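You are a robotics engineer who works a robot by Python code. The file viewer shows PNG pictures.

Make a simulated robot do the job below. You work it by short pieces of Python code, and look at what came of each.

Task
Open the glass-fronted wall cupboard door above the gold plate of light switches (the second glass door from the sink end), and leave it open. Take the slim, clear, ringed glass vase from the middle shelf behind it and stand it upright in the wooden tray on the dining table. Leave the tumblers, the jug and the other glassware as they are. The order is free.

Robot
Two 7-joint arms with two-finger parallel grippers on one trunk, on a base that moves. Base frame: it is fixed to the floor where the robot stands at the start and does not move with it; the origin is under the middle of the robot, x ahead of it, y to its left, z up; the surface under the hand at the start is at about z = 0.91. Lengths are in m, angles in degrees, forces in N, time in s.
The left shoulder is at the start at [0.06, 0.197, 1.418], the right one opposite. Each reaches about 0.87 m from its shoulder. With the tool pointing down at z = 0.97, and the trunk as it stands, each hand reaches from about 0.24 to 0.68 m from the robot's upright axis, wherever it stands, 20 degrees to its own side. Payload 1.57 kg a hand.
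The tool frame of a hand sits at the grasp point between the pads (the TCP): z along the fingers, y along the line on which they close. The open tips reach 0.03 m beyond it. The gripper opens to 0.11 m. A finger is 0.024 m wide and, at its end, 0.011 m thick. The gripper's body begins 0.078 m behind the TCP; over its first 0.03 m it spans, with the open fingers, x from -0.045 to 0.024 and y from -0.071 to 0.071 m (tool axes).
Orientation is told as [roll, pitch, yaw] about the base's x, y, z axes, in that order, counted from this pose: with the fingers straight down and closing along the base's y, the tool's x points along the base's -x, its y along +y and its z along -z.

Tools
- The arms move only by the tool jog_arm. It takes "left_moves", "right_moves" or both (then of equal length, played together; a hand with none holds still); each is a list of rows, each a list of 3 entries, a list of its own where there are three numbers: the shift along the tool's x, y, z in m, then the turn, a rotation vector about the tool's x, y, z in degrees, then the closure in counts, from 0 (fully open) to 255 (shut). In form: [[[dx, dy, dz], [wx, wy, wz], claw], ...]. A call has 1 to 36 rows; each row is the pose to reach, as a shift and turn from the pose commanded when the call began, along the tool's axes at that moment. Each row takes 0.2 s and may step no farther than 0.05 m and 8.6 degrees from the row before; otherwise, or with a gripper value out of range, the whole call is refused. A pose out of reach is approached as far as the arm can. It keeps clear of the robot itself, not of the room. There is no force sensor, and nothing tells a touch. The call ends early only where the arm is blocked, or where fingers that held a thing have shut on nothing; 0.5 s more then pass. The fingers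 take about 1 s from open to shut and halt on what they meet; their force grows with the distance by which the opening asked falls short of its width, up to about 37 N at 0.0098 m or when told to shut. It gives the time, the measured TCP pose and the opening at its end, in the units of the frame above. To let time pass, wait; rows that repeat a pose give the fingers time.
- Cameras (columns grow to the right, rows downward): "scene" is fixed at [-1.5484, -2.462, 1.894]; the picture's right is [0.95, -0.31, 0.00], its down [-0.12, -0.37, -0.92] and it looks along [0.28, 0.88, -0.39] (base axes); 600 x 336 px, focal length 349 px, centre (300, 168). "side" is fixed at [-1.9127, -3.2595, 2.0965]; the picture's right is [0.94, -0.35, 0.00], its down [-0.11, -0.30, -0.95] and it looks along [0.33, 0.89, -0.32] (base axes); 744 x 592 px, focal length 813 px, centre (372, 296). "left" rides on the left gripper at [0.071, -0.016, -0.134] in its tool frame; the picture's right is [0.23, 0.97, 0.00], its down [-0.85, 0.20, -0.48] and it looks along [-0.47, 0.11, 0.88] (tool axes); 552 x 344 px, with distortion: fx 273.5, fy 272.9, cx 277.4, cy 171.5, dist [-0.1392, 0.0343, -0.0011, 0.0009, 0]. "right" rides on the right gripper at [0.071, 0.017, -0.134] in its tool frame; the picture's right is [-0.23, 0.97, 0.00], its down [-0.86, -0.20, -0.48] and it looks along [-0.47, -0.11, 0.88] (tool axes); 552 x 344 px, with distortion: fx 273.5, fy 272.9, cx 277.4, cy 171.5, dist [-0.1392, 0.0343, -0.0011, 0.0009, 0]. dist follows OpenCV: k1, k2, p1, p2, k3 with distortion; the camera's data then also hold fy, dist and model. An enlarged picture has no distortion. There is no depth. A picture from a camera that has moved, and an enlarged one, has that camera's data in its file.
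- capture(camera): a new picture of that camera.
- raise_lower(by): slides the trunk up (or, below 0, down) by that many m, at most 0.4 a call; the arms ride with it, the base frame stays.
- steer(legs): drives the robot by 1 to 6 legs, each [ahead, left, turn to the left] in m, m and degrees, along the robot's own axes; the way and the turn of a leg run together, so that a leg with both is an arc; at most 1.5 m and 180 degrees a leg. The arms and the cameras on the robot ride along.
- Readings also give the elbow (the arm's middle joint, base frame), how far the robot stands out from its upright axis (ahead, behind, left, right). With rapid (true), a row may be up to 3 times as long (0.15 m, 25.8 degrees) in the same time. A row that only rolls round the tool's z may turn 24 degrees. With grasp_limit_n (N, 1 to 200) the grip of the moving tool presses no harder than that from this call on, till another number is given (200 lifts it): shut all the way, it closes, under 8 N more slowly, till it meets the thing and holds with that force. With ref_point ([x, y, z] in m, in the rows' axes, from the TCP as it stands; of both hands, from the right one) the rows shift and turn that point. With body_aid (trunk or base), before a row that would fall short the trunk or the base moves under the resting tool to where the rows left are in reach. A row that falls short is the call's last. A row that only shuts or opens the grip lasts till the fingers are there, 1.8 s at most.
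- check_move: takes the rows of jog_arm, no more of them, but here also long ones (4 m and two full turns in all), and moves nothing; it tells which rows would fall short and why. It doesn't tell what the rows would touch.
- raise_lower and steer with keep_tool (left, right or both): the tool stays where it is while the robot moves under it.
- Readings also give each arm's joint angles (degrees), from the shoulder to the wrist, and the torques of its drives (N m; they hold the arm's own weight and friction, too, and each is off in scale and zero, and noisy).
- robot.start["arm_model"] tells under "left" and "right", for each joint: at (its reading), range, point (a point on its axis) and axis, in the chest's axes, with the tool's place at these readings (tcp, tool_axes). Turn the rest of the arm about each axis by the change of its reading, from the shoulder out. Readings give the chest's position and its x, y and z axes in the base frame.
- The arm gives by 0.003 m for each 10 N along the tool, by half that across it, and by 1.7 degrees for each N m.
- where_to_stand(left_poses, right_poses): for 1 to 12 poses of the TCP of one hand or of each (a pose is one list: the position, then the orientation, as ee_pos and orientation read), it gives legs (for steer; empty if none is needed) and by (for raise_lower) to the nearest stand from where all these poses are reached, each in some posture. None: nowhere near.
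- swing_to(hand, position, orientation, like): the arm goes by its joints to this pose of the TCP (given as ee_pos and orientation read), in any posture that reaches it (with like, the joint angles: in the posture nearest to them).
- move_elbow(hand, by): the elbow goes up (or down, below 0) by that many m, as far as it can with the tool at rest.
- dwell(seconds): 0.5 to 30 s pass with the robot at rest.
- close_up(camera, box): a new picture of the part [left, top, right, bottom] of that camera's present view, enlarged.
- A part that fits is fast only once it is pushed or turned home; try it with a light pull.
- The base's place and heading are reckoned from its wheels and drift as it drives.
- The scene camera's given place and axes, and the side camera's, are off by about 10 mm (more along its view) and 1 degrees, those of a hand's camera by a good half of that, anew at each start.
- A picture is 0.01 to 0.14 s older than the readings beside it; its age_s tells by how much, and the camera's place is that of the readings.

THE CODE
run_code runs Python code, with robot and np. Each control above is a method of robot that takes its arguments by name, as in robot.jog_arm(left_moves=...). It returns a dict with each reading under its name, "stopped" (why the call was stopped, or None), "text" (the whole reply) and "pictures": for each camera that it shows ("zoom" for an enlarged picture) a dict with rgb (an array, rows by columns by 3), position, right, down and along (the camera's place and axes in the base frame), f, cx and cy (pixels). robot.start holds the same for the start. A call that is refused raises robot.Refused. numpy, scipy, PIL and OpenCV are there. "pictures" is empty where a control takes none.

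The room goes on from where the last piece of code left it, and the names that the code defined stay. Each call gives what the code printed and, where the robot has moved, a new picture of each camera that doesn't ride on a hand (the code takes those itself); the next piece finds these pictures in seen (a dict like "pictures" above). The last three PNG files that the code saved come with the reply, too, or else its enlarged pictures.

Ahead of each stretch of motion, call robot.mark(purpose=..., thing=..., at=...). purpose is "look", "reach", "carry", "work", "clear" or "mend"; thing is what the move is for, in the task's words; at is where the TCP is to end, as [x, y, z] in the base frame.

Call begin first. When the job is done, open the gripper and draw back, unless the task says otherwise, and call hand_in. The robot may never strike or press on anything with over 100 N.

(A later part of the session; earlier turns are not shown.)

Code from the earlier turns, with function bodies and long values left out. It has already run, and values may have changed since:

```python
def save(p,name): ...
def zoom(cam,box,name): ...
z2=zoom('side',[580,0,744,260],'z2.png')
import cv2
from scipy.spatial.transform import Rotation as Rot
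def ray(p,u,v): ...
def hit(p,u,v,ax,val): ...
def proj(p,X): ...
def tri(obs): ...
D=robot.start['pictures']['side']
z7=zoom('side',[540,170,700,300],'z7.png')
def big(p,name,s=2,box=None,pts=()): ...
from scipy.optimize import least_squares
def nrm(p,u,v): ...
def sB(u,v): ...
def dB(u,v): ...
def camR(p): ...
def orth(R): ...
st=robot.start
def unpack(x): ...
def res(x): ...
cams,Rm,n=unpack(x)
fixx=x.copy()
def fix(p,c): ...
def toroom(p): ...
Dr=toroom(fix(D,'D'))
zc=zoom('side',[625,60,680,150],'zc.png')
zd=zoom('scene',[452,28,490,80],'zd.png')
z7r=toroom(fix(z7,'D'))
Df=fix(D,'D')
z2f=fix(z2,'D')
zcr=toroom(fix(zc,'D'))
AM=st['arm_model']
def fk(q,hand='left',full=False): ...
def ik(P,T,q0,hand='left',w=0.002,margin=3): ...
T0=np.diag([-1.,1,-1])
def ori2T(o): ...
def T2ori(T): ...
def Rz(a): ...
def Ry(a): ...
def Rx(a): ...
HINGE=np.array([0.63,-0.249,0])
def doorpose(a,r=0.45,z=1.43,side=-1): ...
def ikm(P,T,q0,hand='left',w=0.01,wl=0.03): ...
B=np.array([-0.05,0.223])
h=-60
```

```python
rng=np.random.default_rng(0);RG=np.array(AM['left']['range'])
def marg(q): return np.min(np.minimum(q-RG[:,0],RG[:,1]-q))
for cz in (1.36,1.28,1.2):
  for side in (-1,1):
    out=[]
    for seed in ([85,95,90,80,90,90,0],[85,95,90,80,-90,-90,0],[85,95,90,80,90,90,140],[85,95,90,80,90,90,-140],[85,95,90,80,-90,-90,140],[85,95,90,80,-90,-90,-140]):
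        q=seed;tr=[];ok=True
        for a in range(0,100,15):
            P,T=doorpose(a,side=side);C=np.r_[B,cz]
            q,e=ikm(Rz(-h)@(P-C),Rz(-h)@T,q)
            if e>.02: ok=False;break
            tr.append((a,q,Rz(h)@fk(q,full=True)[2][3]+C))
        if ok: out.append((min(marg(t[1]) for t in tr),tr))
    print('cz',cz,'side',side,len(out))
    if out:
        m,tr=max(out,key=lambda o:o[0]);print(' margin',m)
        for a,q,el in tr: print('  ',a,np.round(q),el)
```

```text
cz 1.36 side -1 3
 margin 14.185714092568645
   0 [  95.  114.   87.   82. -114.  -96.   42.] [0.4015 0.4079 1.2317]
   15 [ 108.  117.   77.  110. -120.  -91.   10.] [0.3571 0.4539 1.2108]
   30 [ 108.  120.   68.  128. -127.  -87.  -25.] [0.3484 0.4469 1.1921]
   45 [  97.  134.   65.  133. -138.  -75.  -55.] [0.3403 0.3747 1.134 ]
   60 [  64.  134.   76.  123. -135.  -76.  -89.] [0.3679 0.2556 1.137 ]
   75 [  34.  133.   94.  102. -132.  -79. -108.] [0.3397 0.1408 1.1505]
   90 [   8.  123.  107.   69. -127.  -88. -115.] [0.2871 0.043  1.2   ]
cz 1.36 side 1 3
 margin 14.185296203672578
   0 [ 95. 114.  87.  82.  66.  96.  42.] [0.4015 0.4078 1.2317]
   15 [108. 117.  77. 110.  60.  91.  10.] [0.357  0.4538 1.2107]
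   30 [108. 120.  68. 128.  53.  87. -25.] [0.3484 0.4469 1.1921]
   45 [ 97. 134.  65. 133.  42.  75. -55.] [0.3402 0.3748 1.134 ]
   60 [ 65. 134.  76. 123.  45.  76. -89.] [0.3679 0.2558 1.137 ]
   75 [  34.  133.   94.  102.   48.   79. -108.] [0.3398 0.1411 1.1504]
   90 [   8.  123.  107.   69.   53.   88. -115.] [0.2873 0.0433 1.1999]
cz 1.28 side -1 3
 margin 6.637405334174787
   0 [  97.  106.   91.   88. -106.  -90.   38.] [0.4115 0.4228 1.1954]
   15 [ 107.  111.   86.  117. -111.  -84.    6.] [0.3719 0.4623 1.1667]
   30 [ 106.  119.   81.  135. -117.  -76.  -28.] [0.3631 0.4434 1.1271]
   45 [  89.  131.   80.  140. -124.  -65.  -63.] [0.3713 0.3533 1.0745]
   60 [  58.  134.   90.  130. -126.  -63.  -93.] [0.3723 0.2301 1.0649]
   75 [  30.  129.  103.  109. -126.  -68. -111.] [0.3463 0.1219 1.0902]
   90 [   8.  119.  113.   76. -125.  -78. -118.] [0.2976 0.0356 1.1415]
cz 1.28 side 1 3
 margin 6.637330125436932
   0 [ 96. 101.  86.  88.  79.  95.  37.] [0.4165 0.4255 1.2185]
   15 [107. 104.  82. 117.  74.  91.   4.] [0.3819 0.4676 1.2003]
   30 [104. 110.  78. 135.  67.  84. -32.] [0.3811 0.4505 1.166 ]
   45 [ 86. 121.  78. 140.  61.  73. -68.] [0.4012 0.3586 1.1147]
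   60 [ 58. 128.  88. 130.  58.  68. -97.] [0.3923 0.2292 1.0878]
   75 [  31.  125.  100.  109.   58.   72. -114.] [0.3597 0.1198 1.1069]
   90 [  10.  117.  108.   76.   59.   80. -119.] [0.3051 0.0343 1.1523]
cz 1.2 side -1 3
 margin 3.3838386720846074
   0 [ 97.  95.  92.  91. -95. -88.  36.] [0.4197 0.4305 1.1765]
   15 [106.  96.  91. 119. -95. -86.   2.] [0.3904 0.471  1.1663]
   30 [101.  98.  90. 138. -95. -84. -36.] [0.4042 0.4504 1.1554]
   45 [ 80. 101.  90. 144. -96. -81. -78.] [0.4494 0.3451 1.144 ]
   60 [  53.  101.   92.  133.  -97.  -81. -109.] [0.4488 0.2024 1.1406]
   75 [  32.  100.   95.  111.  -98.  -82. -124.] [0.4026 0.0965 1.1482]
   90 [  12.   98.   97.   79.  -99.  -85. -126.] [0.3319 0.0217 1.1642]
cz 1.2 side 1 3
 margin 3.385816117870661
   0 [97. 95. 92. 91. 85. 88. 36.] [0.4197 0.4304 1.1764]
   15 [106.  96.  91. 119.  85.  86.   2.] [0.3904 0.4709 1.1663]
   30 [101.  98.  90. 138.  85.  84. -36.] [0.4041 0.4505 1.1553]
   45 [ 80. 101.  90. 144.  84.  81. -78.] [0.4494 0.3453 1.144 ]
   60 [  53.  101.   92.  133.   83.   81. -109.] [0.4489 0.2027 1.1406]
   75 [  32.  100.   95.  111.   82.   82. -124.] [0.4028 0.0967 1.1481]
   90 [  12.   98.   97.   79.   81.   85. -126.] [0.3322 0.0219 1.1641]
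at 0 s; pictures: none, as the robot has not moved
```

```python
q0=np.array(st['left_joint angles'])
cz=1.29;C=np.r_[B,cz]
for side,seed in ((-1,[97,106,91,88,-106,-90,38]),(1,[96,101,86,88,79,95,37])):
    P,T=doorpose(0,side=side);P=P+[-.09,0,-.09]
    q1,e=ikm(Rz(-h)@(P-C),Rz(-h)@T,seed);print(side,np.round(q1),e)
    for s in np.linspace(0,1,7):
        p,R,pts=fk(q0+(q1-q0)*s,full=True)
        print('  tcp',np.round(Rz(h)@p+C,2),'rel',np.round(p,2),'z',np.round(Rz(h)@R[:,2],2),'wrist',np.round(Rz(h)@pts[5]+C,2),'elb',np.round(Rz(h)@pts[3]+C,2))
def Th(yaw=0,pitch=0): # fingers level toward the wall, camera on top
    return Rz(yaw)@Ry(pitch)@np.array([[0,0,1.],[0,-1,0],[1,0,0]]).T
C=np.r_[B,1.48]
for P in ([.5,-.03,1.78],[.74,-.03,1.78]):
    sols=[]
    for k in range(14):
        q,e=ikm(Rz(-h)@(np.array(P)-C),Rz(-h)@Th(-10),rng.uniform(RG[:,0],RG[:,1])*.7)
        if e<.01: print(P,np.round(q),np.round(Rz(h)@fk(q,full=True)[2][3]+C,2))
```

```text
-1 [ 108.  118.   78.  103. -120.  -94.   31.] 2.8837448534535812e-05
  tcp [ 0.19 -0.15  0.87] rel [ 0.44  0.02 -0.42] z [ 0. -0. -1.] wrist [ 0.19 -0.15  1.12] elb [ 0.17 -0.02  1.4 ]
  tcp [ 0.23 -0.16  0.82] rel [ 0.47  0.05 -0.47] z [-0.13 -0.23 -0.96] wrist [ 0.26 -0.11  1.06] elb [ 0.28 -0.    1.35]
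  tcp [ 0.25 -0.21  0.84] rel [ 0.52  0.04 -0.45] z [-0.24 -0.59 -0.77] wrist [ 0.31 -0.06  1.03] elb [0.38 0.06 1.3 ]
  tcp [ 0.31 -0.25  0.94] rel [ 0.59  0.08 -0.35] z [-0.15 -0.93 -0.32] wrist [ 0.35 -0.02  1.02] elb [0.44 0.15 1.26]
  tcp [ 0.44 -0.21  1.1 ] rel [ 0.63  0.21 -0.19] z [ 0.14 -0.95  0.28] wrist [0.41 0.02 1.03] elb [0.45 0.26 1.22]
  tcp [ 0.55 -0.04  1.26] rel [ 0.53  0.39 -0.03] z [ 0.3  -0.52  0.8 ] wrist [0.48 0.08 1.06] elb [0.42 0.37 1.17]
  tcp [0.54 0.2  1.34] rel [0.31 0.5  0.05] z [-0.  0.  1.] wrist [0.54 0.2  1.1 ] elb [0.36 0.45 1.14]
1 [108. 118.  78. 103.  60.  94.  30.] 2.756065522775579e-05
  tcp [ 0.19 -0.15  0.87] rel [ 0.44  0.02 -0.42] z [ 0. -0. -1.] wrist [ 0.19 -0.15  1.12] elb [ 0.17 -0.02  1.4 ]
  tcp [ 0.16 -0.05  0.84] rel [ 0.34  0.04 -0.45] z [-0.41  0.22 -0.88] wrist [ 0.26 -0.11  1.06] elb [ 0.28 -0.    1.35]
  tcp [ 0.1  -0.04  0.89] rel [ 0.3  0.  -0.4] z [-0.83  0.09 -0.54] wrist [ 0.31 -0.06  1.03] elb [0.38 0.06 1.31]
  tcp [ 0.12 -0.1   1.01] rel [ 0.36 -0.01 -0.28] z [-0.95 -0.3  -0.05] wrist [ 0.35 -0.02  1.02] elb [0.44 0.15 1.26]
  tcp [ 0.25 -0.12  1.15] rel [ 0.45  0.09 -0.14] z [-0.67 -0.58  0.47] wrist [0.41 0.02 1.03] elb [0.45 0.26 1.22]
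  tcp [ 0.43 -0.03  1.27] rel [ 0.46  0.29 -0.02] z [-0.21 -0.47  0.86] wrist [0.48 0.09 1.06] elb [0.43 0.37 1.18]
  tcp [0.54 0.2  1.34] rel [0.31 0.5  0.05] z [ 0. -0.  1.] wrist [0.54 0.2  1.1 ] elb [0.36 0.45 1.14]
[0.5, -0.03, 1.78] [ -65.   72. -135.  110.   78.   34.  158.] [0.01 0.02 1.6 ]
[0.5, -0.03, 1.78] [  83.   37.  123.  110. -121.   94.  -92.] [0.32 0.32 1.74]
[0.5, -0.03, 1.78] [ 17. -12.  20. 110. -92.  53. -79.] [0.12 0.29 1.79]
[0.5, -0.03, 1.78] [-12. -11.  -4. 110. -96.  59. -80.] [0.14 0.3  1.79]
[0.5, -0.03, 1.78] [  8. -12.  13. 110. -94.  55. -79.] [0.13 0.29 1.79]
[0.5, -0.03, 1.78] [  4. -12.  10. 110. -94.  55. -79.] [0.13 0.29 1.79]
[0.5, -0.03, 1.78] [ -4. -11.   3. 110. -95.  57. -79.] [0.14 0.3  1.79]
[0.5, -0.03, 1.78] [ -71.   66. -131.  110. -112.  -26.  -17.] [-0.01  0.05  1.63]
[0.5, -0.03, 1.78] [ -69.   68. -132.  110. -108.  -29.  -19.] [-0.    0.04  1.62]
[0.5, -0.03, 1.78] [ -95.   40. -123.  110.  -47.   17. -101.] [-0.    0.17  1.73]
[0.5, -0.03, 1.78] [ 10. -12.  14. 110.  86. -54. 101.] [0.12 0.29 1.79]
[0.5, -0.03, 1.78] [  0. -11.   6. 110. -95.  56. -79.] [0.13 0.3  1.79]
[0.5, -0.03, 1.78] [ 21. -13.  23. 110.  88. -52. 101.] [0.11 0.29 1.79]
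[0.74, -0.03, 1.78] [ 37.  18.  19.  77.  78. -31.  98.] [0.26 0.21 1.77]
[0.74, -0.03, 1.78] [ 53.  21.  42.  77.  72. -37.  95.] [0.28 0.24 1.76]
[0.74, -0.03, 1.78] [ -23.   32.  -72.   77.  -36.    5. -114.] [0.21 0.11 1.74]
[0.74, -0.03, 1.78] [-26.  43. -89.  77.  73.  10. 152.] [0.2  0.06 1.71]
[0.74, -0.03, 1.78] [ -4.  20. -37.  77. -88.  18. -80.] [0.23 0.16 1.76]
[0.74, -0.03, 1.78] [  53.   21.   41.   77. -108.   37.  -85.] [0.28 0.23 1.76]
[0.74, -0.03, 1.78] [ 65.  68. 117.  77.  27. -75.  59.] [0.43 0.27 1.61]
[0.74, -0.03, 1.78] [ 61.  74. 126.  77.  19. -78.  51.] [0.44 0.25 1.58]
[0.74, -0.03, 1.78] [ 40.  18.  23.  77.  77. -32.  97.] [0.27 0.22 1.77]
[0.74, -0.03, 1.78] [  6.  18. -23.  77. -93.  22. -80.] [0.24 0.18 1.77]
[0.74, -0.03, 1.78] [ 24.  17.   1.  77. -99.  27. -81.] [0.25 0.2  1.77]
at 0 s; pictures: none, as the robot has not moved
```

```python
YAW=np.degrees(fixx[12]);cur=st
def show(r):
    global cur
    cur=r
    print('stopped',r['stopped'],'clock',r['clock']);print('L room',Rm.T@np.array(r['left_ee_pos']),'w',r['left_gripper_width'],'q',r['left_joint angles'])
    print('axes',(Rm.T@ori2T(r['left_orientation'])).T.round(3).tolist());print('tq',r['left_joint torques'],'elbow',Rm.T@np.array(r['left_elbow']))
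    b=r['robot x, y, heading'];print('base room',(Rm.T@[b[0],b[1],0])[:2],b[2]-YAW,'chest z',r['chest position'][2],'R',Rm.T@np.array(r['right_ee_pos']))
def leg(b0,b1):
    th=np.radians(b1[2]-b0[2]);d=(Rz(-b0[2])@[b1[0]-b0[0],b1[1]-b0[1],0])[:2]
    if abs(th)>1e-6: d=np.linalg.solve(np.array([[np.sin(th),np.cos(th)-1],[1-np.cos(th),np.sin(th)]])/th,d)
    return [float(d[0]),float(d[1]),float(np.degrees(th))]
def baseroom():
    b=cur['robot x, y, heading'];return np.r_[(Rm.T@[b[0],b[1],0])[:2],b[2]-YAW]
lg=leg(baseroom(),[-0.06,0.223,-60]);print(lg)
robot.mark(purpose='reach',thing='glass-fronted wall cupboard door',at=(Rm@doorpose(0)[0]).tolist())
r=robot.steer(legs=[lg]);show(r);print(r['text'])
```

```text
[-0.14957905572285501, 0.20062899386439678, -76.81625684855108]
stopped None clock 4.0
L room [ 0.1733 -0.1607  0.9985] w 0.11 q [-25.4, 63.5, -0.4, 97.5, 1.0, 19.0, 24.3]
axes [[-0.484, 0.875, 0.003], [0.875, 0.484, 0.002], [-0.0, 0.004, -1.0]]
tq [0.86, -16.41, 0.83, -1.79, 0.09, 0.0, -0.09] elbow [ 0.1595 -0.0237  1.5218]
base room [-0.058   0.2272] -60.98374315144893 chest z 1.4173 R [-0.1252 -0.2186  0.9985]
clock: 4.0
left_ee_pos: [0.1208, -0.2031, 0.9985]
left_orientation: [0.1, 0.2, -77.5]
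left_gripper_width: 0.11
left_joint angles: [-25.4, 63.5, -0.4, 97.5, 1.0, 19.0, 24.3]
left_joint torques: [0.86, -16.41, 0.83, -1.79, 0.09, 0.0, -0.09]
left_elbow: [0.1463, -0.0678, 1.5218]
right_ee_pos: [-0.1819, -0.1743, 0.9985]
right_orientation: [0.2, 0.1, -77.7]
right_gripper_width: 0.1098
right_joint angles: [14.7, 57.6, 0.0, 124.7, -2.7, -2.3, -12.0]
right_joint torques: [0.34, -17.02, 0.02, -0.26, 0.03, 0.0, -0.06]
right_elbow: [-0.1809, -0.1509, 1.5533]
trunk travel left (down, up): [-0.913, 0.077]
robot x, y, heading: [0.0086, 0.2343, -77.4]
stands out: [0.504, 0.328, 0.306, 0.346]
chest position: [0.0088, 0.2293, 1.4173]
chest axes: [[0.214, -0.9768, -0.003], [0.9768, 0.214, 0.0011], [-0.0005, -0.0031, 1.0]]
at 4 s; pictures: scene, side
```

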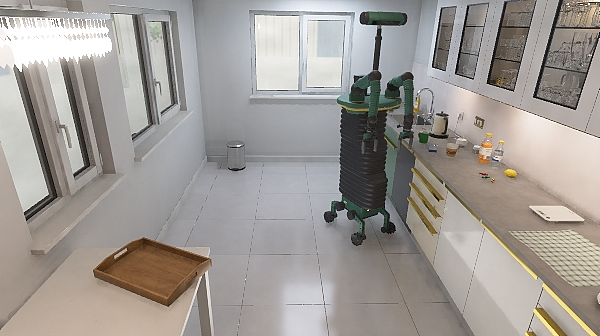

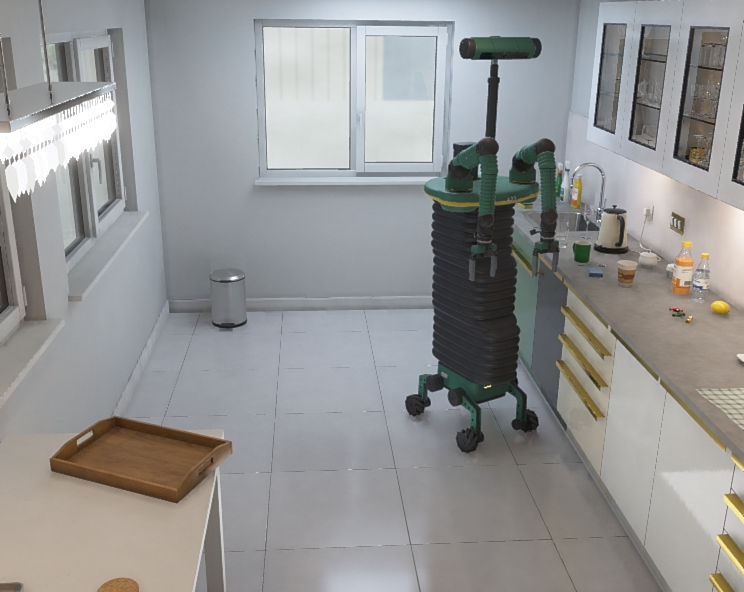

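```python
from scipy.spatial.transform import Slerp
def here(): return Rm.T@np.array(cur['left_ee_pos']),Rm.T@ori2T(cur['left_orientation'])
CMD=None
def rows_for(poses,claw,ref=None):
    P0,T_=ref or CMD or here()
    cl=np.broadcast_to(claw,(len(poses),))
    return [[(T_.T@(P-P0)).tolist(),Rot.from_matrix(T_.T@T).as_rotvec(degrees=True).tolist(),int(round(c))] for (P,T),c in zip(poses,cl)]
def steps(poses,ref=None):
    pp=[ref or CMD or here()]+list(poses)
    return max(np.linalg.norm(b[0]-a[0]) for a,b in zip(pp,pp[1:])),max(np.degrees(Rot.from_matrix(a[1].T@b[1]).magnitude()) for a,b in zip(pp,pp[1:]))
def chest(dz=0): return Rm.T@np.array(cur['chest position'])+[0,0,dz],Rm.T@orth(np.array(cur['chest axes']).T)
def sim(poses,dz=0,q=None,every=3):
    C,A=chest(dz);q=cur['left_joint angles'] if q is None else q
    for i,(P,T) in enumerate(poses):
        q,e=ikm(A.T@(P-C),A.T@T,q,w=.02,wl=.01)
        if i%every==every-1 or i==len(poses)-1 or e>.01:
            pts=fk(q,full=True)[2];print(i,np.round(q),round(e,3),'tcp',P.round(2),'wr',(A@pts[5]+C).round(2),'el',(A@pts[3]+C).round(2))
    return q
def claw_for(w): return 255*(1-w/0.11)
P0,Tn=here();W0=P0-0.243*Tn[:,2]
def upath(N=30,W1=np.array([0.56,0.19,1.13])):
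    out=[]
    for s in np.linspace(0,1,N+1)[1:]:
        T=Rz(-61+(-29)*s)@Ry(-180*s)@T0
        W=W0+(W1-W0)*np.array([s,s,s*s]);out.append((W+0.243*T[:,2],T))
    return out
pp=upath();print(steps(pp),pp[-1])
for dz in (0,-.12,-.24):
    print(dz);q=sim(pp,dz,every=5);sim([doorpose(a) for a in range(0,95,5)],dz,q,every=4)
print(robot.check_move(left_moves=rows_for(pp,100))['text'])
```

```text
(np.float64(0.039607353157781376), np.float64(6.264002030880001)) (array([0.56 , 0.19 , 1.373]), array([[ 0.,  1.,  0.],
       [-1.,  0., -0.],
       [-0.,  0.,  1.]]))
0
4 [-24.  62. -11. 108.  -3. -18.  20.] 0.0 tcp [ 0.29 -0.21  1.03] wr [ 0.24 -0.1   1.24] el [ 0.17 -0.02  1.53]
9 [-17.  64. -16. 114.  -8. -57.  17.] 0.0 tcp [ 0.37 -0.24  1.11] wr [ 0.3  -0.04  1.23] el [ 0.21 -0.02  1.53]
14 [ -7.  67. -20. 115. -14. -95.  17.] 0.0 tcp [ 0.43 -0.22  1.21] wr [0.37 0.01 1.21] el [ 0.27 -0.    1.51]
19 [  34.   69.    7.  110.  -52. -114.   -3.] 0.0 tcp [ 0.47 -0.13  1.31] wr [0.43 0.07 1.19] el [0.41 0.12 1.5 ]
24 [  80.   91.   44.  100. -101. -105.   -1.] 0.0 tcp [0.51 0.01 1.37] wr [0.5  0.13 1.16] el [0.45 0.34 1.39]
29 [ 101.  124.   75.   83. -124. -106.   37.] 0.0 tcp [0.56 0.19 1.37] wr [0.56 0.19 1.13] el [0.36 0.4  1.24]
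3 [ 111.  128.   77.  103. -130.  -92.   17.] 0.0 tcp [0.51 0.19 1.43] wr [0.51 0.19 1.19] el [0.33 0.43 1.22]
7 [ 112.  131.   60.  123. -139.  -88.  -28.] 0.0 tcp [0.37 0.12 1.43] wr [0.37 0.12 1.19] el [0.31 0.42 1.2 ]
11 [  85.  141.   63.  121. -145.  -81.  -71.] 0.0 tcp [0.26 0.01 1.43] wr [0.26 0.01 1.19] el [0.33 0.31 1.17]
15 [  37.  136.   89.   96. -136.  -86. -104.] 0.0 tcp [ 0.2  -0.13  1.43] wr [ 0.2  -0.13  1.19] el [0.33 0.15 1.19]
18 [   8.  127.  106.   62. -130.  -95. -112.] 0.0 tcp [ 0.18 -0.25  1.43] wr [ 0.18 -0.25  1.19] el [0.27 0.04 1.24]
-0.12
4 [-24.  41. -11. 116.  -6.  -7.  19.] 0.0 tcp [ 0.29 -0.21  1.03] wr [ 0.24 -0.1   1.24] el [0.17 0.04 1.51]
9 [-16.  41. -15. 123. -13. -45.  16.] 0.0 tcp [ 0.37 -0.24  1.11] wr [ 0.3  -0.04  1.23] el [0.21 0.05 1.51]
14 [ -4.  43. -18. 125. -23. -83.  16.] 0.0 tcp [ 0.43 -0.22  1.21] wr [0.37 0.01 1.21] el [0.26 0.06 1.5 ]
19 [  23.   46.   -5.  122.  -39. -113.   12.] 0.0 tcp [ 0.47 -0.13  1.31] wr [0.43 0.07 1.19] el [0.34 0.12 1.49]
24 [  80.   68.   46.  113.  -84. -107.    1.] 0.0 tcp [0.51 0.01 1.37] wr [0.5  0.13 1.16] el [0.44 0.34 1.39]
29 [ 103.  105.   74.  100. -108. -102.   28.] 0.0 tcp [0.56 0.19 1.37] wr [0.56 0.19 1.13] el [0.39 0.44 1.21]
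3 [ 108.  105.   80.  115. -108.  -92.    5.] 0.0 tcp [0.51 0.19 1.43] wr [0.51 0.19 1.19] el [0.37 0.46 1.21]
7 [ 103.  114.   74.  137. -117.  -83.  -42.] 0.0 tcp [0.37 0.12 1.43] wr [0.37 0.12 1.19] el [0.38 0.43 1.16]
11 [  73.  129.   81.  134. -125.  -69.  -85.] 0.0 tcp [0.26 0.01 1.43] wr [0.26 0.01 1.19] el [0.38 0.28 1.1 ]
15 [  34.  130.  101.  109. -127.  -70. -110.] 0.0 tcp [ 0.2  -0.13  1.43] wr [ 0.2  -0.13  1.19] el [0.34 0.13 1.1 ]
18 [  11.  121.  112.   76. -126.  -79. -117.] 0.0 tcp [ 0.18 -0.25  1.43] wr [ 0.18 -0.25  1.19] el [0.29 0.04 1.15]
-0.24
4 [-22.  23.  -9. 116.  -9.  11.  19.] 0.0 tcp [ 0.29 -0.21  1.03] wr [ 0.24 -0.1   1.24] el [0.17 0.12 1.45]
9 [-10.  20.  -9. 124. -20. -25.  17.] 0.0 tcp [ 0.37 -0.24  1.11] wr [ 0.3  -0.04  1.23] el [0.2  0.14 1.46]
14 [  2.  21. -12. 127. -30. -63.  19.] 0.0 tcp [ 0.43 -0.22  1.21] wr [0.37 0.01 1.21] el [0.22 0.15 1.46]
19 [  16.   26.  -12.  126.  -36. -101.   25.] 0.0 tcp [ 0.47 -0.13  1.31] wr [0.43 0.07 1.19] el [0.27 0.16 1.44]
24 [  75.   41.   42.  119.  -60. -114.   16.] 0.0 tcp [0.51 0.01 1.37] wr [0.5  0.13 1.16] el [0.37 0.3  1.39]
29 [ 103.   86.   79.  107.  -89. -102.   25.] 0.0 tcp [0.56 0.19 1.37] wr [0.56 0.19 1.13] el [0.4  0.45 1.19]
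3 [108.  84.  88. 119. -85. -95.   3.] 0.0 tcp [0.51 0.19 1.43] wr [0.51 0.19 1.19] el [0.38 0.47 1.21]
7 [ 98.  84.  90. 141. -86. -95. -49.] 0.0 tcp [0.37 0.12 1.43] wr [0.37 0.12 1.19] el [0.41 0.43 1.21]
11 [  65.   84.   90.  139.  -86.  -94. -100.] 0.0 tcp [0.26 0.01 1.43] wr [0.26 0.01 1.19] el [0.46 0.25 1.21]
15 [  34.   85.   88.  112.  -86.  -94. -124.] 0.0 tcp [ 0.2  -0.13  1.43] wr [ 0.2  -0.13  1.19] el [0.4 0.1 1.2]
18 [  15.   86.   87.   80.  -86.  -92. -126.] 0.0 tcp [ 0.18 -0.25  1.43] wr [ 0.18 -0.25  1.19] el [0.33 0.02 1.2 ]
left hand would fall short: row 30 (row 30: the arm would meet the robot's body; short by 0.008 m and 71.0 degrees; another posture of the arm reaches the last pose; with body_aid the robot looks for a place from which the rows are in reach)
at 4 s; pictures: scene, side
```

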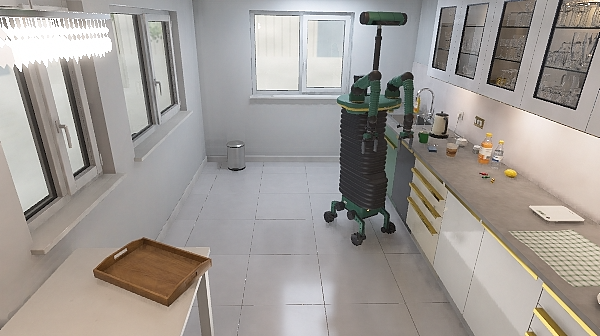

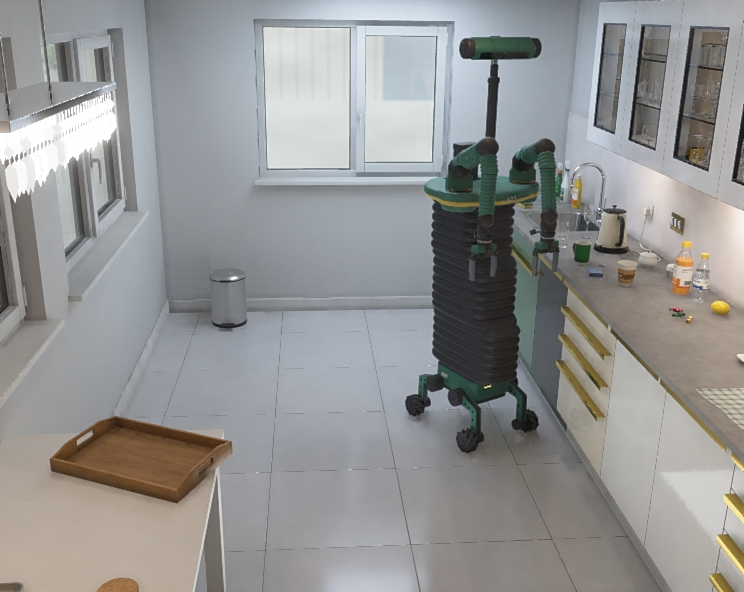

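```python
def go(poses,claw,**kw):
    global CMD
    r=robot.jog_arm(left_moves=rows_for(poses,claw),**kw);show(r)
    CMD=poses[-1] if r['stopped'] is None and np.linalg.norm(here()[0]-poses[-1][0])<.02 else None
    if CMD is None: print(r['text'][:500])
    return r
def cam(name=None,s=2):
    p=toroom(robot.capture(camera='left')['pictures']['left'])
    if name: big(p,name,s)
    return p
r=robot.raise_lower(by=-0.22,keep_tool='left');show(r)
P0,Tn=here();W0=P0-0.243*Tn[:,2]
pp=upath(W1=np.array([0.60,0.17,1.12]))
chk=robot.check_move(left_moves=rows_for(pp+[doorpose(a,r=.42) for a in (0,18,36,54,72,92)],100));print(chk['text'])
if 'short' not in chk['text']:
    go(pp[:20],0);c1=cam('c1.png')
```

```text
stopped None clock 7.7
L room [ 0.1737 -0.1614  0.9983] w 0.11 q [-25.8, 31.0, -1.0, 105.9, 0.7, 43.2, 24.5]
axes [[-0.484, 0.875, 0.002], [0.875, 0.484, 0.002], [0.001, 0.002, -1.0]]
tq [0.49, -12.7, 0.77, -4.28, 0.08, 0.04, -0.1] elbow [0.1553 0.0786 1.4473]
base room [-0.0579  0.2271] -60.98374315144893 chest z 1.1972 R [-0.1278 -0.219   0.7791]
left hand would fall short: row 30 (row 30: joint 5, 6 at its end (1 is at the shoulder); short by 0.02 m and 182.0 degrees; another posture of the arm reaches the last pose; with body_aid the robot looks for a place from which the rows are in reach)
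at 8 s; pictures: scene, side
```

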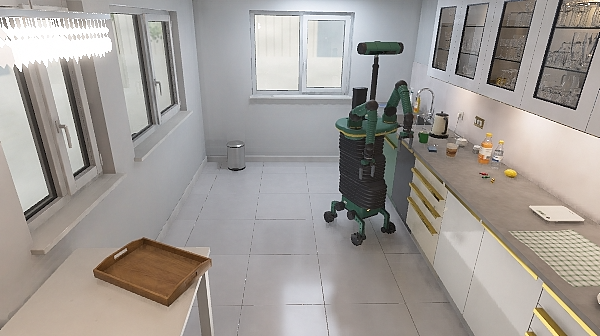

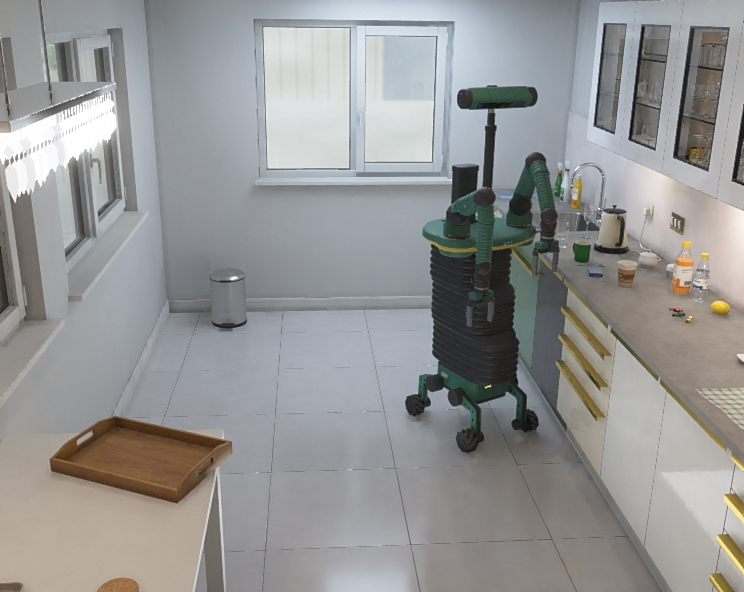

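```python
def rows_for(poses,claw,ref=None):
    P0,T_=ref or CMD or here()
    cl=np.broadcast_to(claw,(len(poses),));out=[];last=np.zeros(3)
    for (P,T),c in zip(poses,cl):
        w=Rot.from_matrix(T_.T@T).as_rotvec(degrees=True);n_=np.linalg.norm(w)
        if n_>1e-6:
            w2=w*(1-360/n_)
            if np.linalg.norm(w2-last)<np.linalg.norm(w-last): w=w2
        last=w;out.append([(T_.T@(P-P0)).tolist(),w.tolist(),int(round(c))])
    return out
chk=robot.check_move(left_moves=rows_for(pp[1::2]+[doorpose(a,r=.42) for a in range(0,96,5)],100));print(chk['text'])
chk=robot.check_move(left_moves=rows_for(pp,100));print(chk['text'])
if 'would fall short' not in chk['text']:
    go(pp[:22],0);c1=cam('c1.png')
```

```text
every row is in reach
every row is in reach
stopped None clock 12.6
L room [ 0.5121 -0.0961  1.3376] w 0.11 q [27.6, 35.4, -6.3, 116.0, -37.7, -114.3, 27.5]
axes [[0.086, -0.664, -0.743], [0.992, 0.129, 0.0], [0.096, -0.737, 0.669]]
tq [1.08, -13.44, 1.24, -3.45, 0.52, -0.93, -0.07] elbow [0.3209 0.1576 1.4302]
base room [-0.058   0.2272] -60.98374315144893 chest z 1.1969 R [-0.1258 -0.2162  0.7786]
at 13 s; pictures: scene, side, c1.png
```

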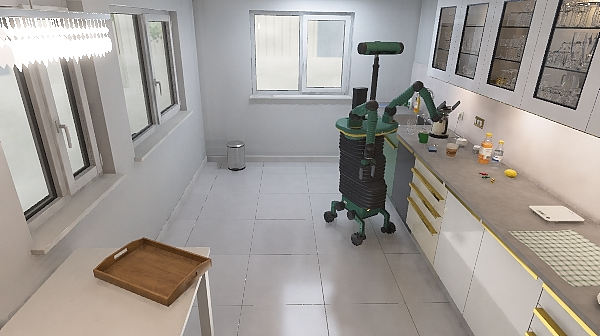

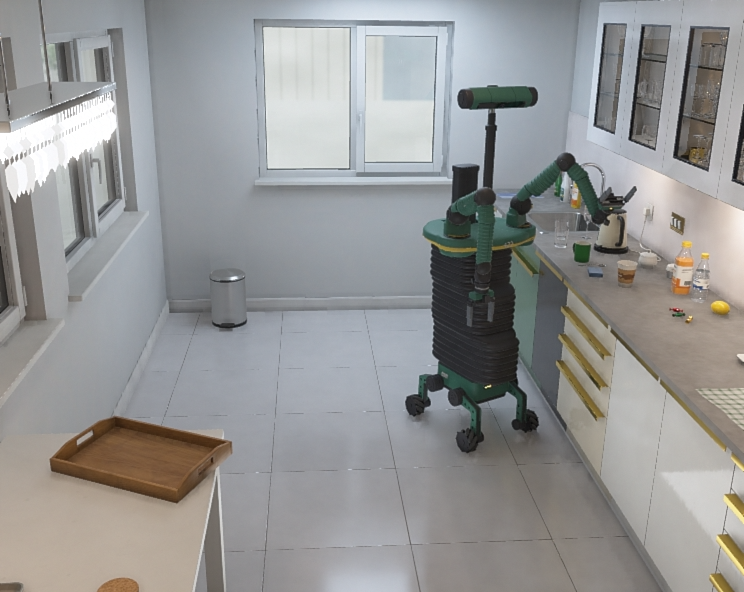

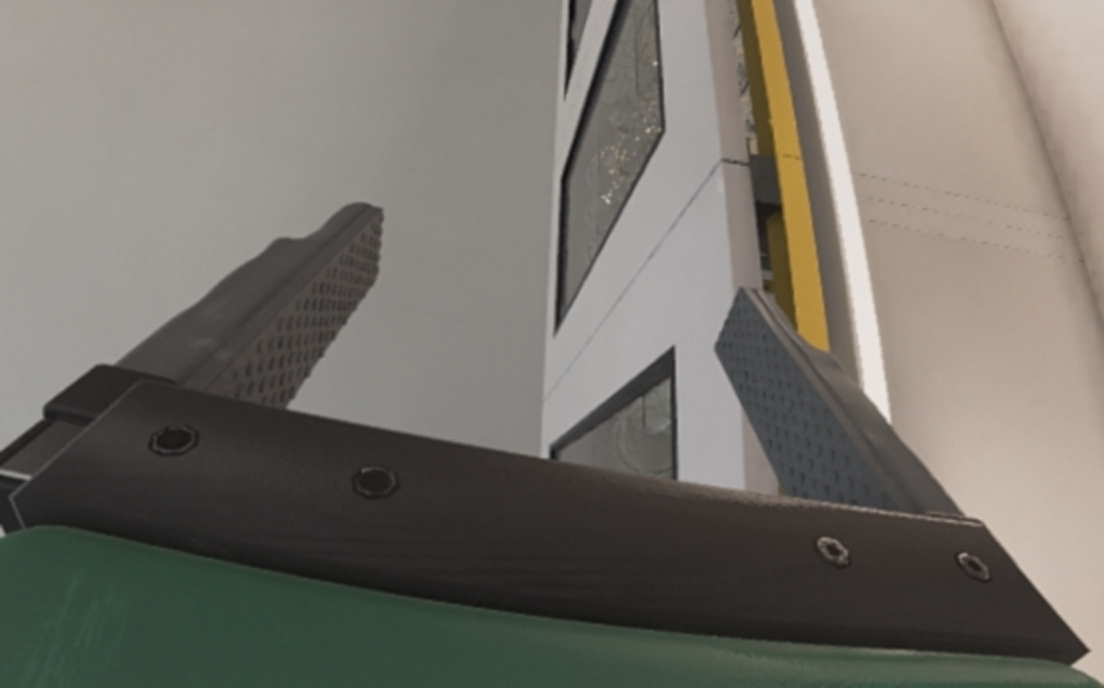

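```python
def hz(box,name,s=2):
    p=toroom(robot.close_up(camera='left',box=box)['pictures']['zoom']);big(p,name,s);return p
c1z=hz([320,30,440,150],'c1z.png')
c1w=hz([250,0,500,250],'c1w.png')
c1cur=cur
for uv in [(722,160),(750,163),(775,155),(801,158),(705,2),(745,485)]: print(uv,hit(c1,uv[0]/2,uv[1]/2,2,1.447))
print(hit(c1,674/2,346/2,2,1.532),hit(c1,665/2,131/2,2,1.532),hit(c1,555/2,335/2,2,2.06))
```

```text
(722, 160) [ 0.631  -0.2598  1.447 ]
(750, 163) [ 0.6502 -0.2611  1.447 ]
(775, 155) [ 0.6692 -0.271   1.447 ]
(801, 158) [ 0.6884 -0.2725  1.447 ]
(705, 2) [ 0.6341 -0.4042  1.447 ]
(745, 485) [ 0.6273 -0.0661  1.447 ]
[ 0.6273 -0.1666  1.532 ] [ 0.6304 -0.3528  1.532 ] [ 0.6293 -0.3594  2.06  ]
at 13 s; pictures: c1z.png, c1w.png
```

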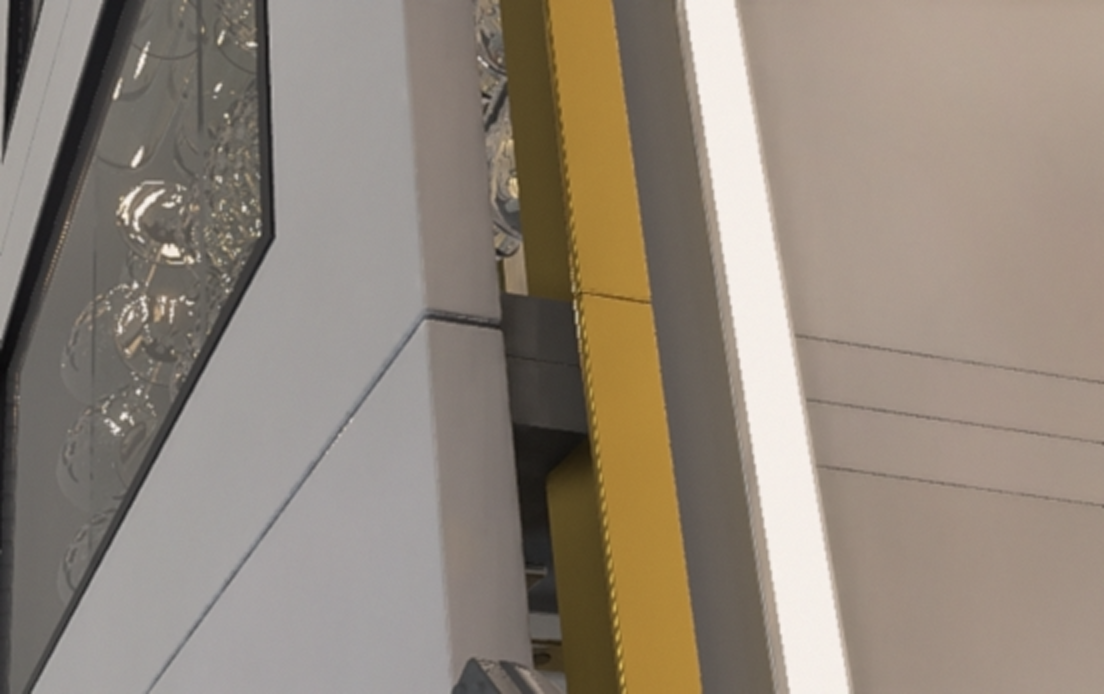

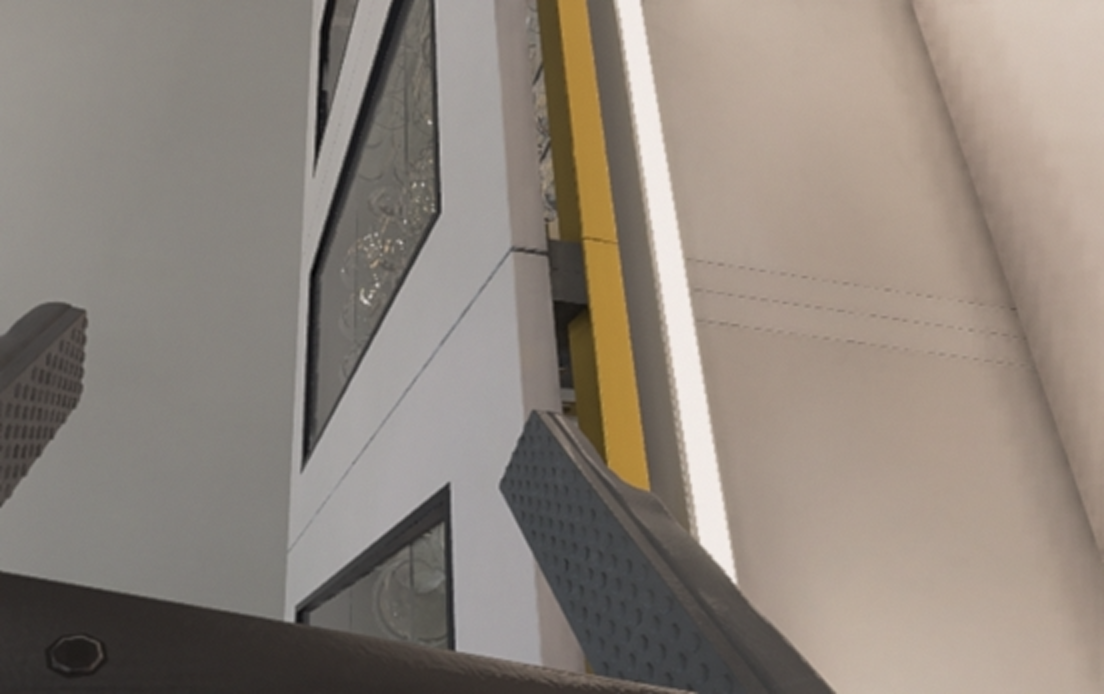

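```python
Pend=np.array([0.637,0.165,1.39])
rest=pp[22:];dd=Pend-rest[-1][0]
def resample(poses,dmax=0.035,amax=7,ease=True,start=None):
    ps=[start or CMD or here()]+list(poses)
    c=np.r_[0,np.cumsum([max(np.linalg.norm(b[0]-a[0])/dmax,np.degrees(Rot.from_matrix(a[1].T@b[1]).magnitude())/amax,1e-6) for a,b in zip(ps,ps[1:])])]
    N=max(1,int(np.ceil(c[-1]+(1 if ease else 0))));w=np.ones(N)
    if ease and N>2: w[0]=w[-1]=.5
    t=np.minimum(np.cumsum(w)/w.sum()*c[-1],c[-1])
    sl=Slerp(c,Rot.from_matrix([p[1] for p in ps]));PP=np.array([p[0] for p in ps])
    return [(np.array([np.interp(s,c,PP[:,k]) for k in range(3)]),sl(s).as_matrix()) for s in t]
p2=resample([(P+dd*(i+1)/len(rest),T) for i,(P,T) in enumerate(rest)])
print(len(p2),steps(p2),[p[0].round(3).tolist() for p in p2])
chk=robot.check_move(left_moves=rows_for(p2,100));print(chk['text'])
if 'would fall short' not in chk['text']:
    go(p2,np.minimum(1,np.linspace(0.15,1.3,len(p2)))*claw_for(0.029));c2=cam('c2.png');c2cur=cur
    c2z=hz([200,60,360,220],'c2z.png')
```

```text
10 (np.float64(0.03338499072366502), np.float64(5.792495750370729)) [[0.517, -0.084, 1.346], [0.53, -0.057, 1.36], [0.544, -0.028, 1.371], [0.557, 0.001, 1.38], [0.571, 0.031, 1.387], [0.585, 0.061, 1.391], [0.6, 0.091, 1.393], [0.614, 0.121, 1.393], [0.629, 0.15, 1.391], [0.637, 0.165, 1.39]]
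every row is in reach
stopped None clock 15.1
L room [0.64   0.166  1.3897] w 0.0285 q [87.8, 76.3, 65.6, 85.2, -73.2, -112.5, 37.6]
axes [[-0.001, -1.0, 0.0], [1.0, -0.001, -0.0], [0.0, -0.0, 1.0]]
tq [0.51, -15.44, 8.0, -1.19, 0.2, -0.02, -0.1] elbow [0.4335 0.375  1.2563]
base room [-0.058   0.2272] -60.98374315144893 chest z 1.1982 R [-0.1248 -0.2169  0.7791]
at 15 s; pictures: scene, side, c2.png, c2z.png
```

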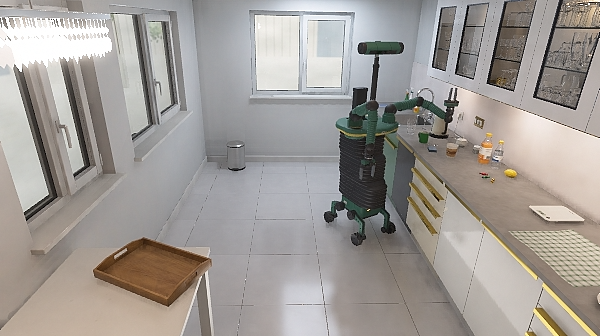

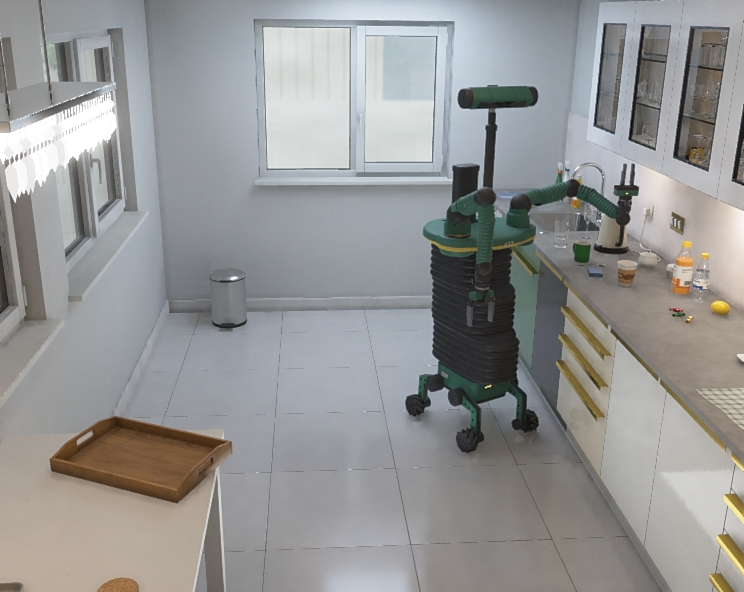

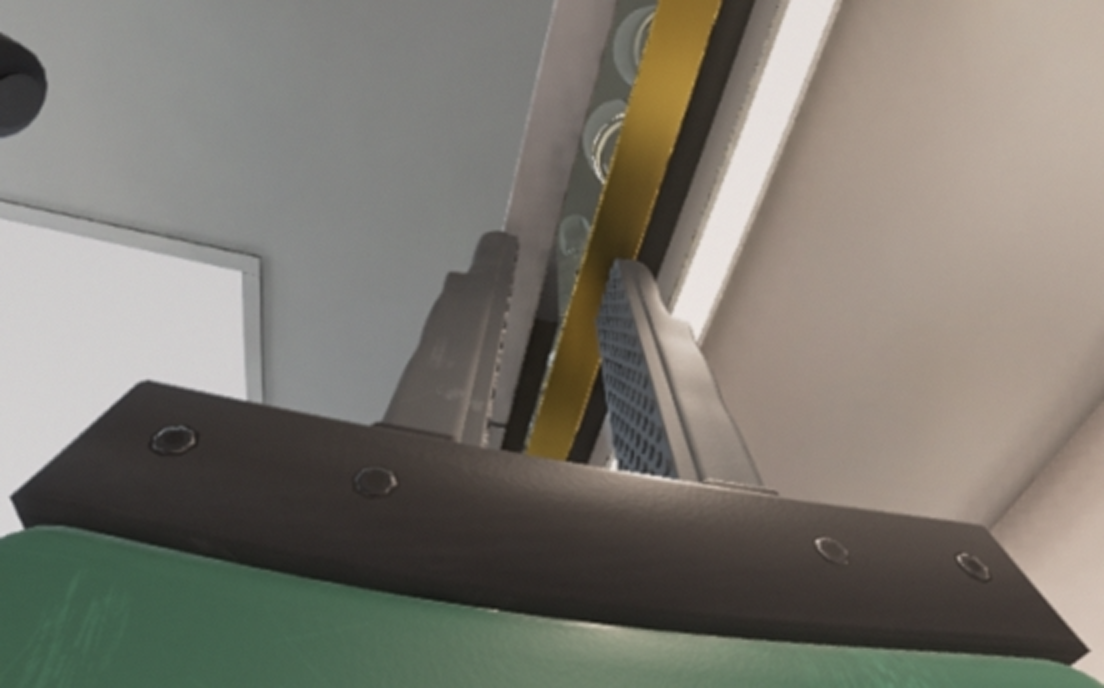

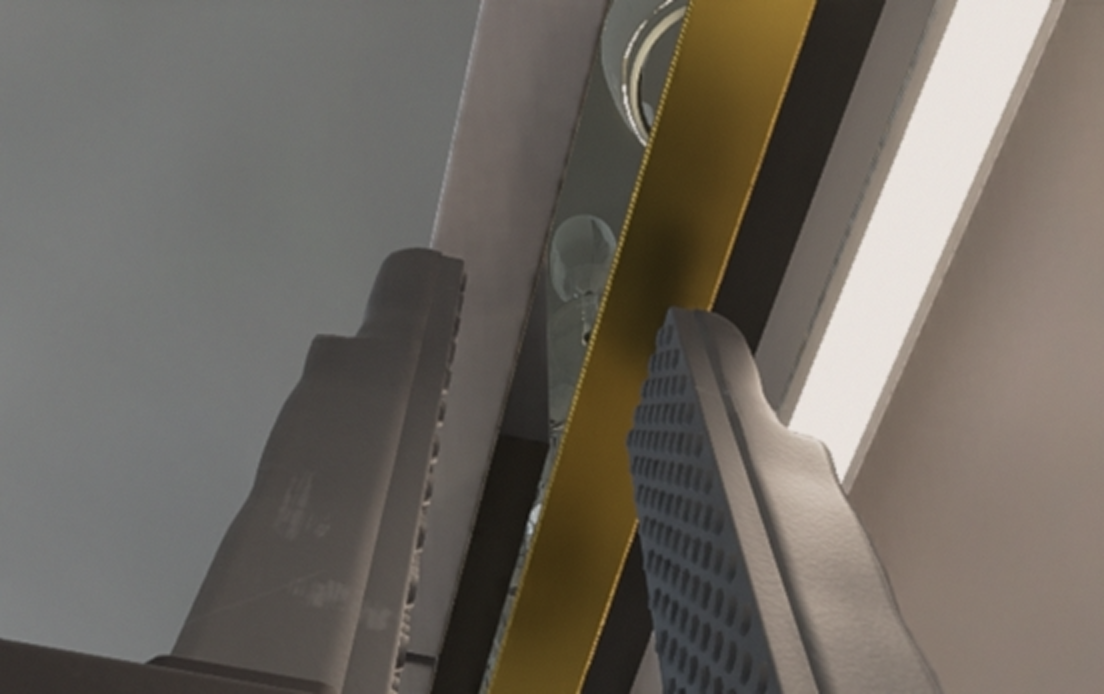

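```python
def tool_of(r): return Rm.T@np.array(r['left_ee_pos']),Rm.T@ori2T(r['left_orientation'])
def intool(p,r):
    P,T=tool_of(r);q=dict(p);q['position']=T.T@(p['position']-P)
    for k in('right','down','along'): q[k]=T.T@p[k]
    return q
a=intool(c2z,c2cur);b=intool(c1,c1cur);print(a['position'],b['position'])
def H(p,u,v,ax,val,s=2): return hit(p,(u+.5)/s-.5,(v+.5)/s-.5,ax,val)
print('tips',H(a,466,260,2,.03),H(a,670,308,2,.03),H(a,627,438,2,.03),H(a,385,258,2,.027),H(a,735,325,2,.027))
print('tips',H(b,383,208,2,.03),H(b,742,288,2,.03),H(b,716,345,2,.03),H(b,380,272,2,.03))
print('step',H(a,357,337,0,.012),H(a,313,337,0,.012),H(a,785,427,0,.012),H(a,828,445,0,.012))
print('screws',[H(b,*uv,0,.024) for uv in [(174,440),(375,481),(831,550),(972,565)]])
for z in (1.44,1.447):
  for nme,uvs in dict(front=[(480,2),(432,245)],back=[(611,2),(560,200),(436,665)],rail=[(690,2),(620,240),(487,685)],rail2=[(816,2),(712,305),(582,690)],gap12=[(435,661)]).items():
    print(nme,[H(c2z,*uv,2,z) for uv in uvs])
print([H(c2,*uv,2,1.447) for uv in [(554,2),(615,2),(657,2),(721,2)]])
print([H(c1z,*uv,2,1.447) for uv in [(424,314),(501,323),(575,292),(652,302),(405,2),(476,2),(447,680),(530,660)]])
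zf=zoom('side',[600,130,680,220],'zf.png');zfr=toroom(fix(zf,'D'));P,T=here()
big(zfr,'zf.png',1.5,pts=[P+T@[0,.02,.03],P+T@[0,-.02,.03],[.63,.166,1.447],[.61,.166,1.447]])
```

```text
[ 0.0691 -0.0174 -0.1333] [ 0.0704 -0.016  -0.1355]
tips [ 0.0168 -0.0165  0.03  ] [0.0164 0.0146 0.03  ] [-0.0059  0.0139  0.03  ] [ 0.0154 -0.0279  0.027 ] [0.017  0.0241 0.027 ]
tips [ 0.017  -0.0585  0.03  ] [0.0171 0.0599 0.03  ] [-0.0053  0.0591  0.03  ] [-0.0045 -0.0575  0.03  ]
step [ 0.012  -0.0282  0.0043] [ 0.012  -0.0333  0.0014] [0.012  0.0292 0.0047] [0.012  0.0345 0.0018]
screws [array([ 0.024 , -0.05  , -0.0899]), array([ 0.024 , -0.0263, -0.0897]), array([ 0.024 ,  0.0317, -0.0892]), array([ 0.024 ,  0.0557, -0.0889])]
front [array([0.6179, 0.1167, 1.44  ]), array([0.6176, 0.1545, 1.44  ])]
back [array([0.6368, 0.1124, 1.44  ]), array([0.6363, 0.1426, 1.44  ]), array([0.6339, 0.2383, 1.44  ])]
rail [array([0.6482, 0.1097, 1.44  ]), array([0.6473, 0.1468, 1.44  ]), array([0.6448, 0.241 , 1.44  ])]
rail2 [array([0.6663, 0.1055, 1.44  ]), array([0.6652, 0.154 , 1.44  ]), array([0.6637, 0.2379, 1.44  ])]
gap12 [array([0.6336, 0.2374, 1.44  ])]
front [array([0.6177, 0.1175, 1.447 ]), array([0.6175, 0.1567, 1.447 ])]
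back [array([0.6373, 0.1129, 1.447 ]), array([0.6368, 0.1444, 1.447 ]), array([0.6344, 0.2437, 1.447 ])]
rail [array([0.6491, 0.1102, 1.447 ]), array([0.6483, 0.1487, 1.447 ]), array([0.6457, 0.2464, 1.447 ])]
rail2 [array([0.668 , 0.1058, 1.447 ]), array([0.6669, 0.1562, 1.447 ]), array([0.6653, 0.2432, 1.447 ])]
gap12 [array([0.634 , 0.2428, 1.447 ])]
[array([0.6184, 0.0811, 1.447 ]), array([0.6367, 0.0767, 1.447 ]), array([0.6494, 0.0735, 1.447 ]), array([0.6688, 0.0683, 1.447 ])]
[array([ 0.6302, -0.2597,  1.447 ]), array([ 0.6491, -0.2601,  1.447 ]), array([ 0.669 , -0.2719,  1.447 ]), array([ 0.6889, -0.2722,  1.447 ]), array([ 0.6327, -0.3535,  1.447 ]), array([ 0.6521, -0.3576,  1.447 ]), array([ 0.6279, -0.1683,  1.447 ]), array([ 0.6472, -0.1748,  1.447 ])]
at 15 s; pictures: zf.png
```

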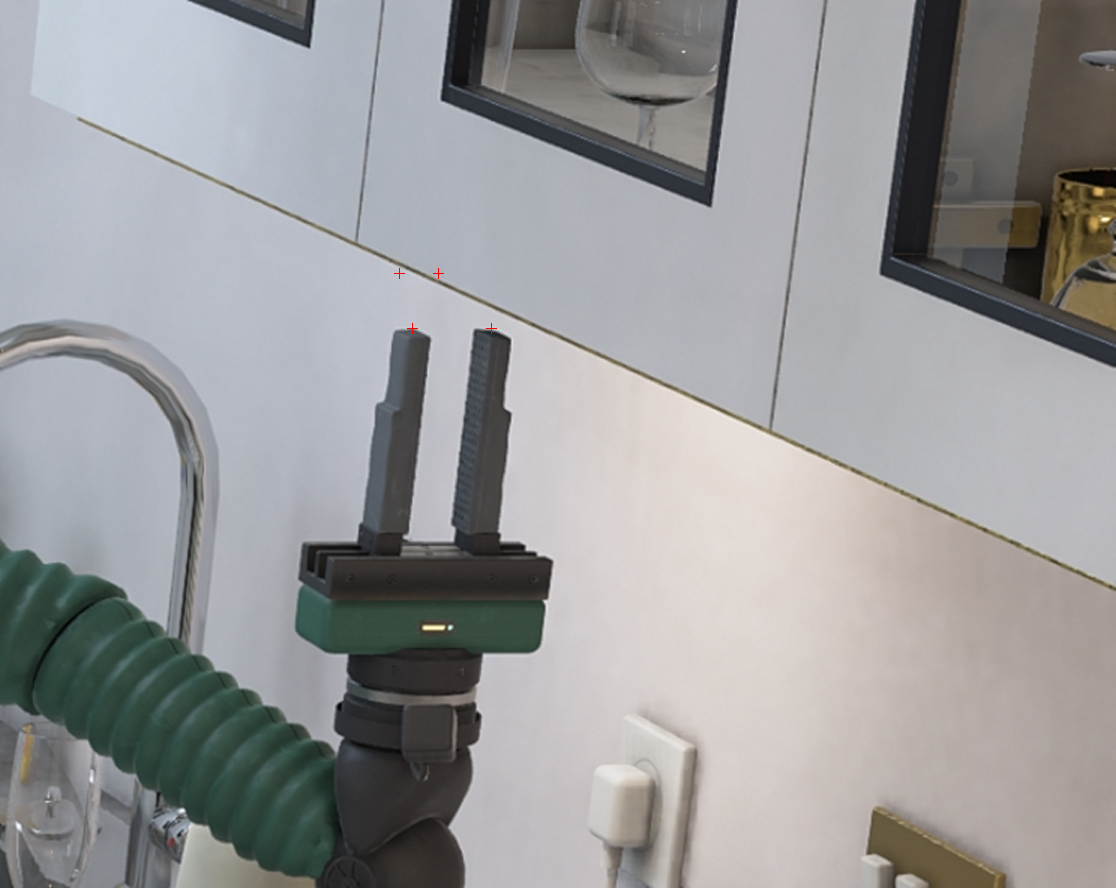

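```python
rr=robot.capture(camera='left');print(rr.keys(),rr['text'][:400])
c2t=hz([230,105,335,175],'c2t.png')
zg=zoom('side',[610,140,660,185],'zg.png');big(zg,'zg.png',1.5)
zh=zoom('scene',[435,68,475,105],'zh.png');big(zh,'zh.png',2)
print(zg['f'],zh['f'],c2t['f'])
```

```text
dict_keys(['stopped', 'text', 'taken', 'pictures']) taken
10698.8 3173.3 1333.5
at 15 s; pictures: c2t.png, zg.png, zh.png
```

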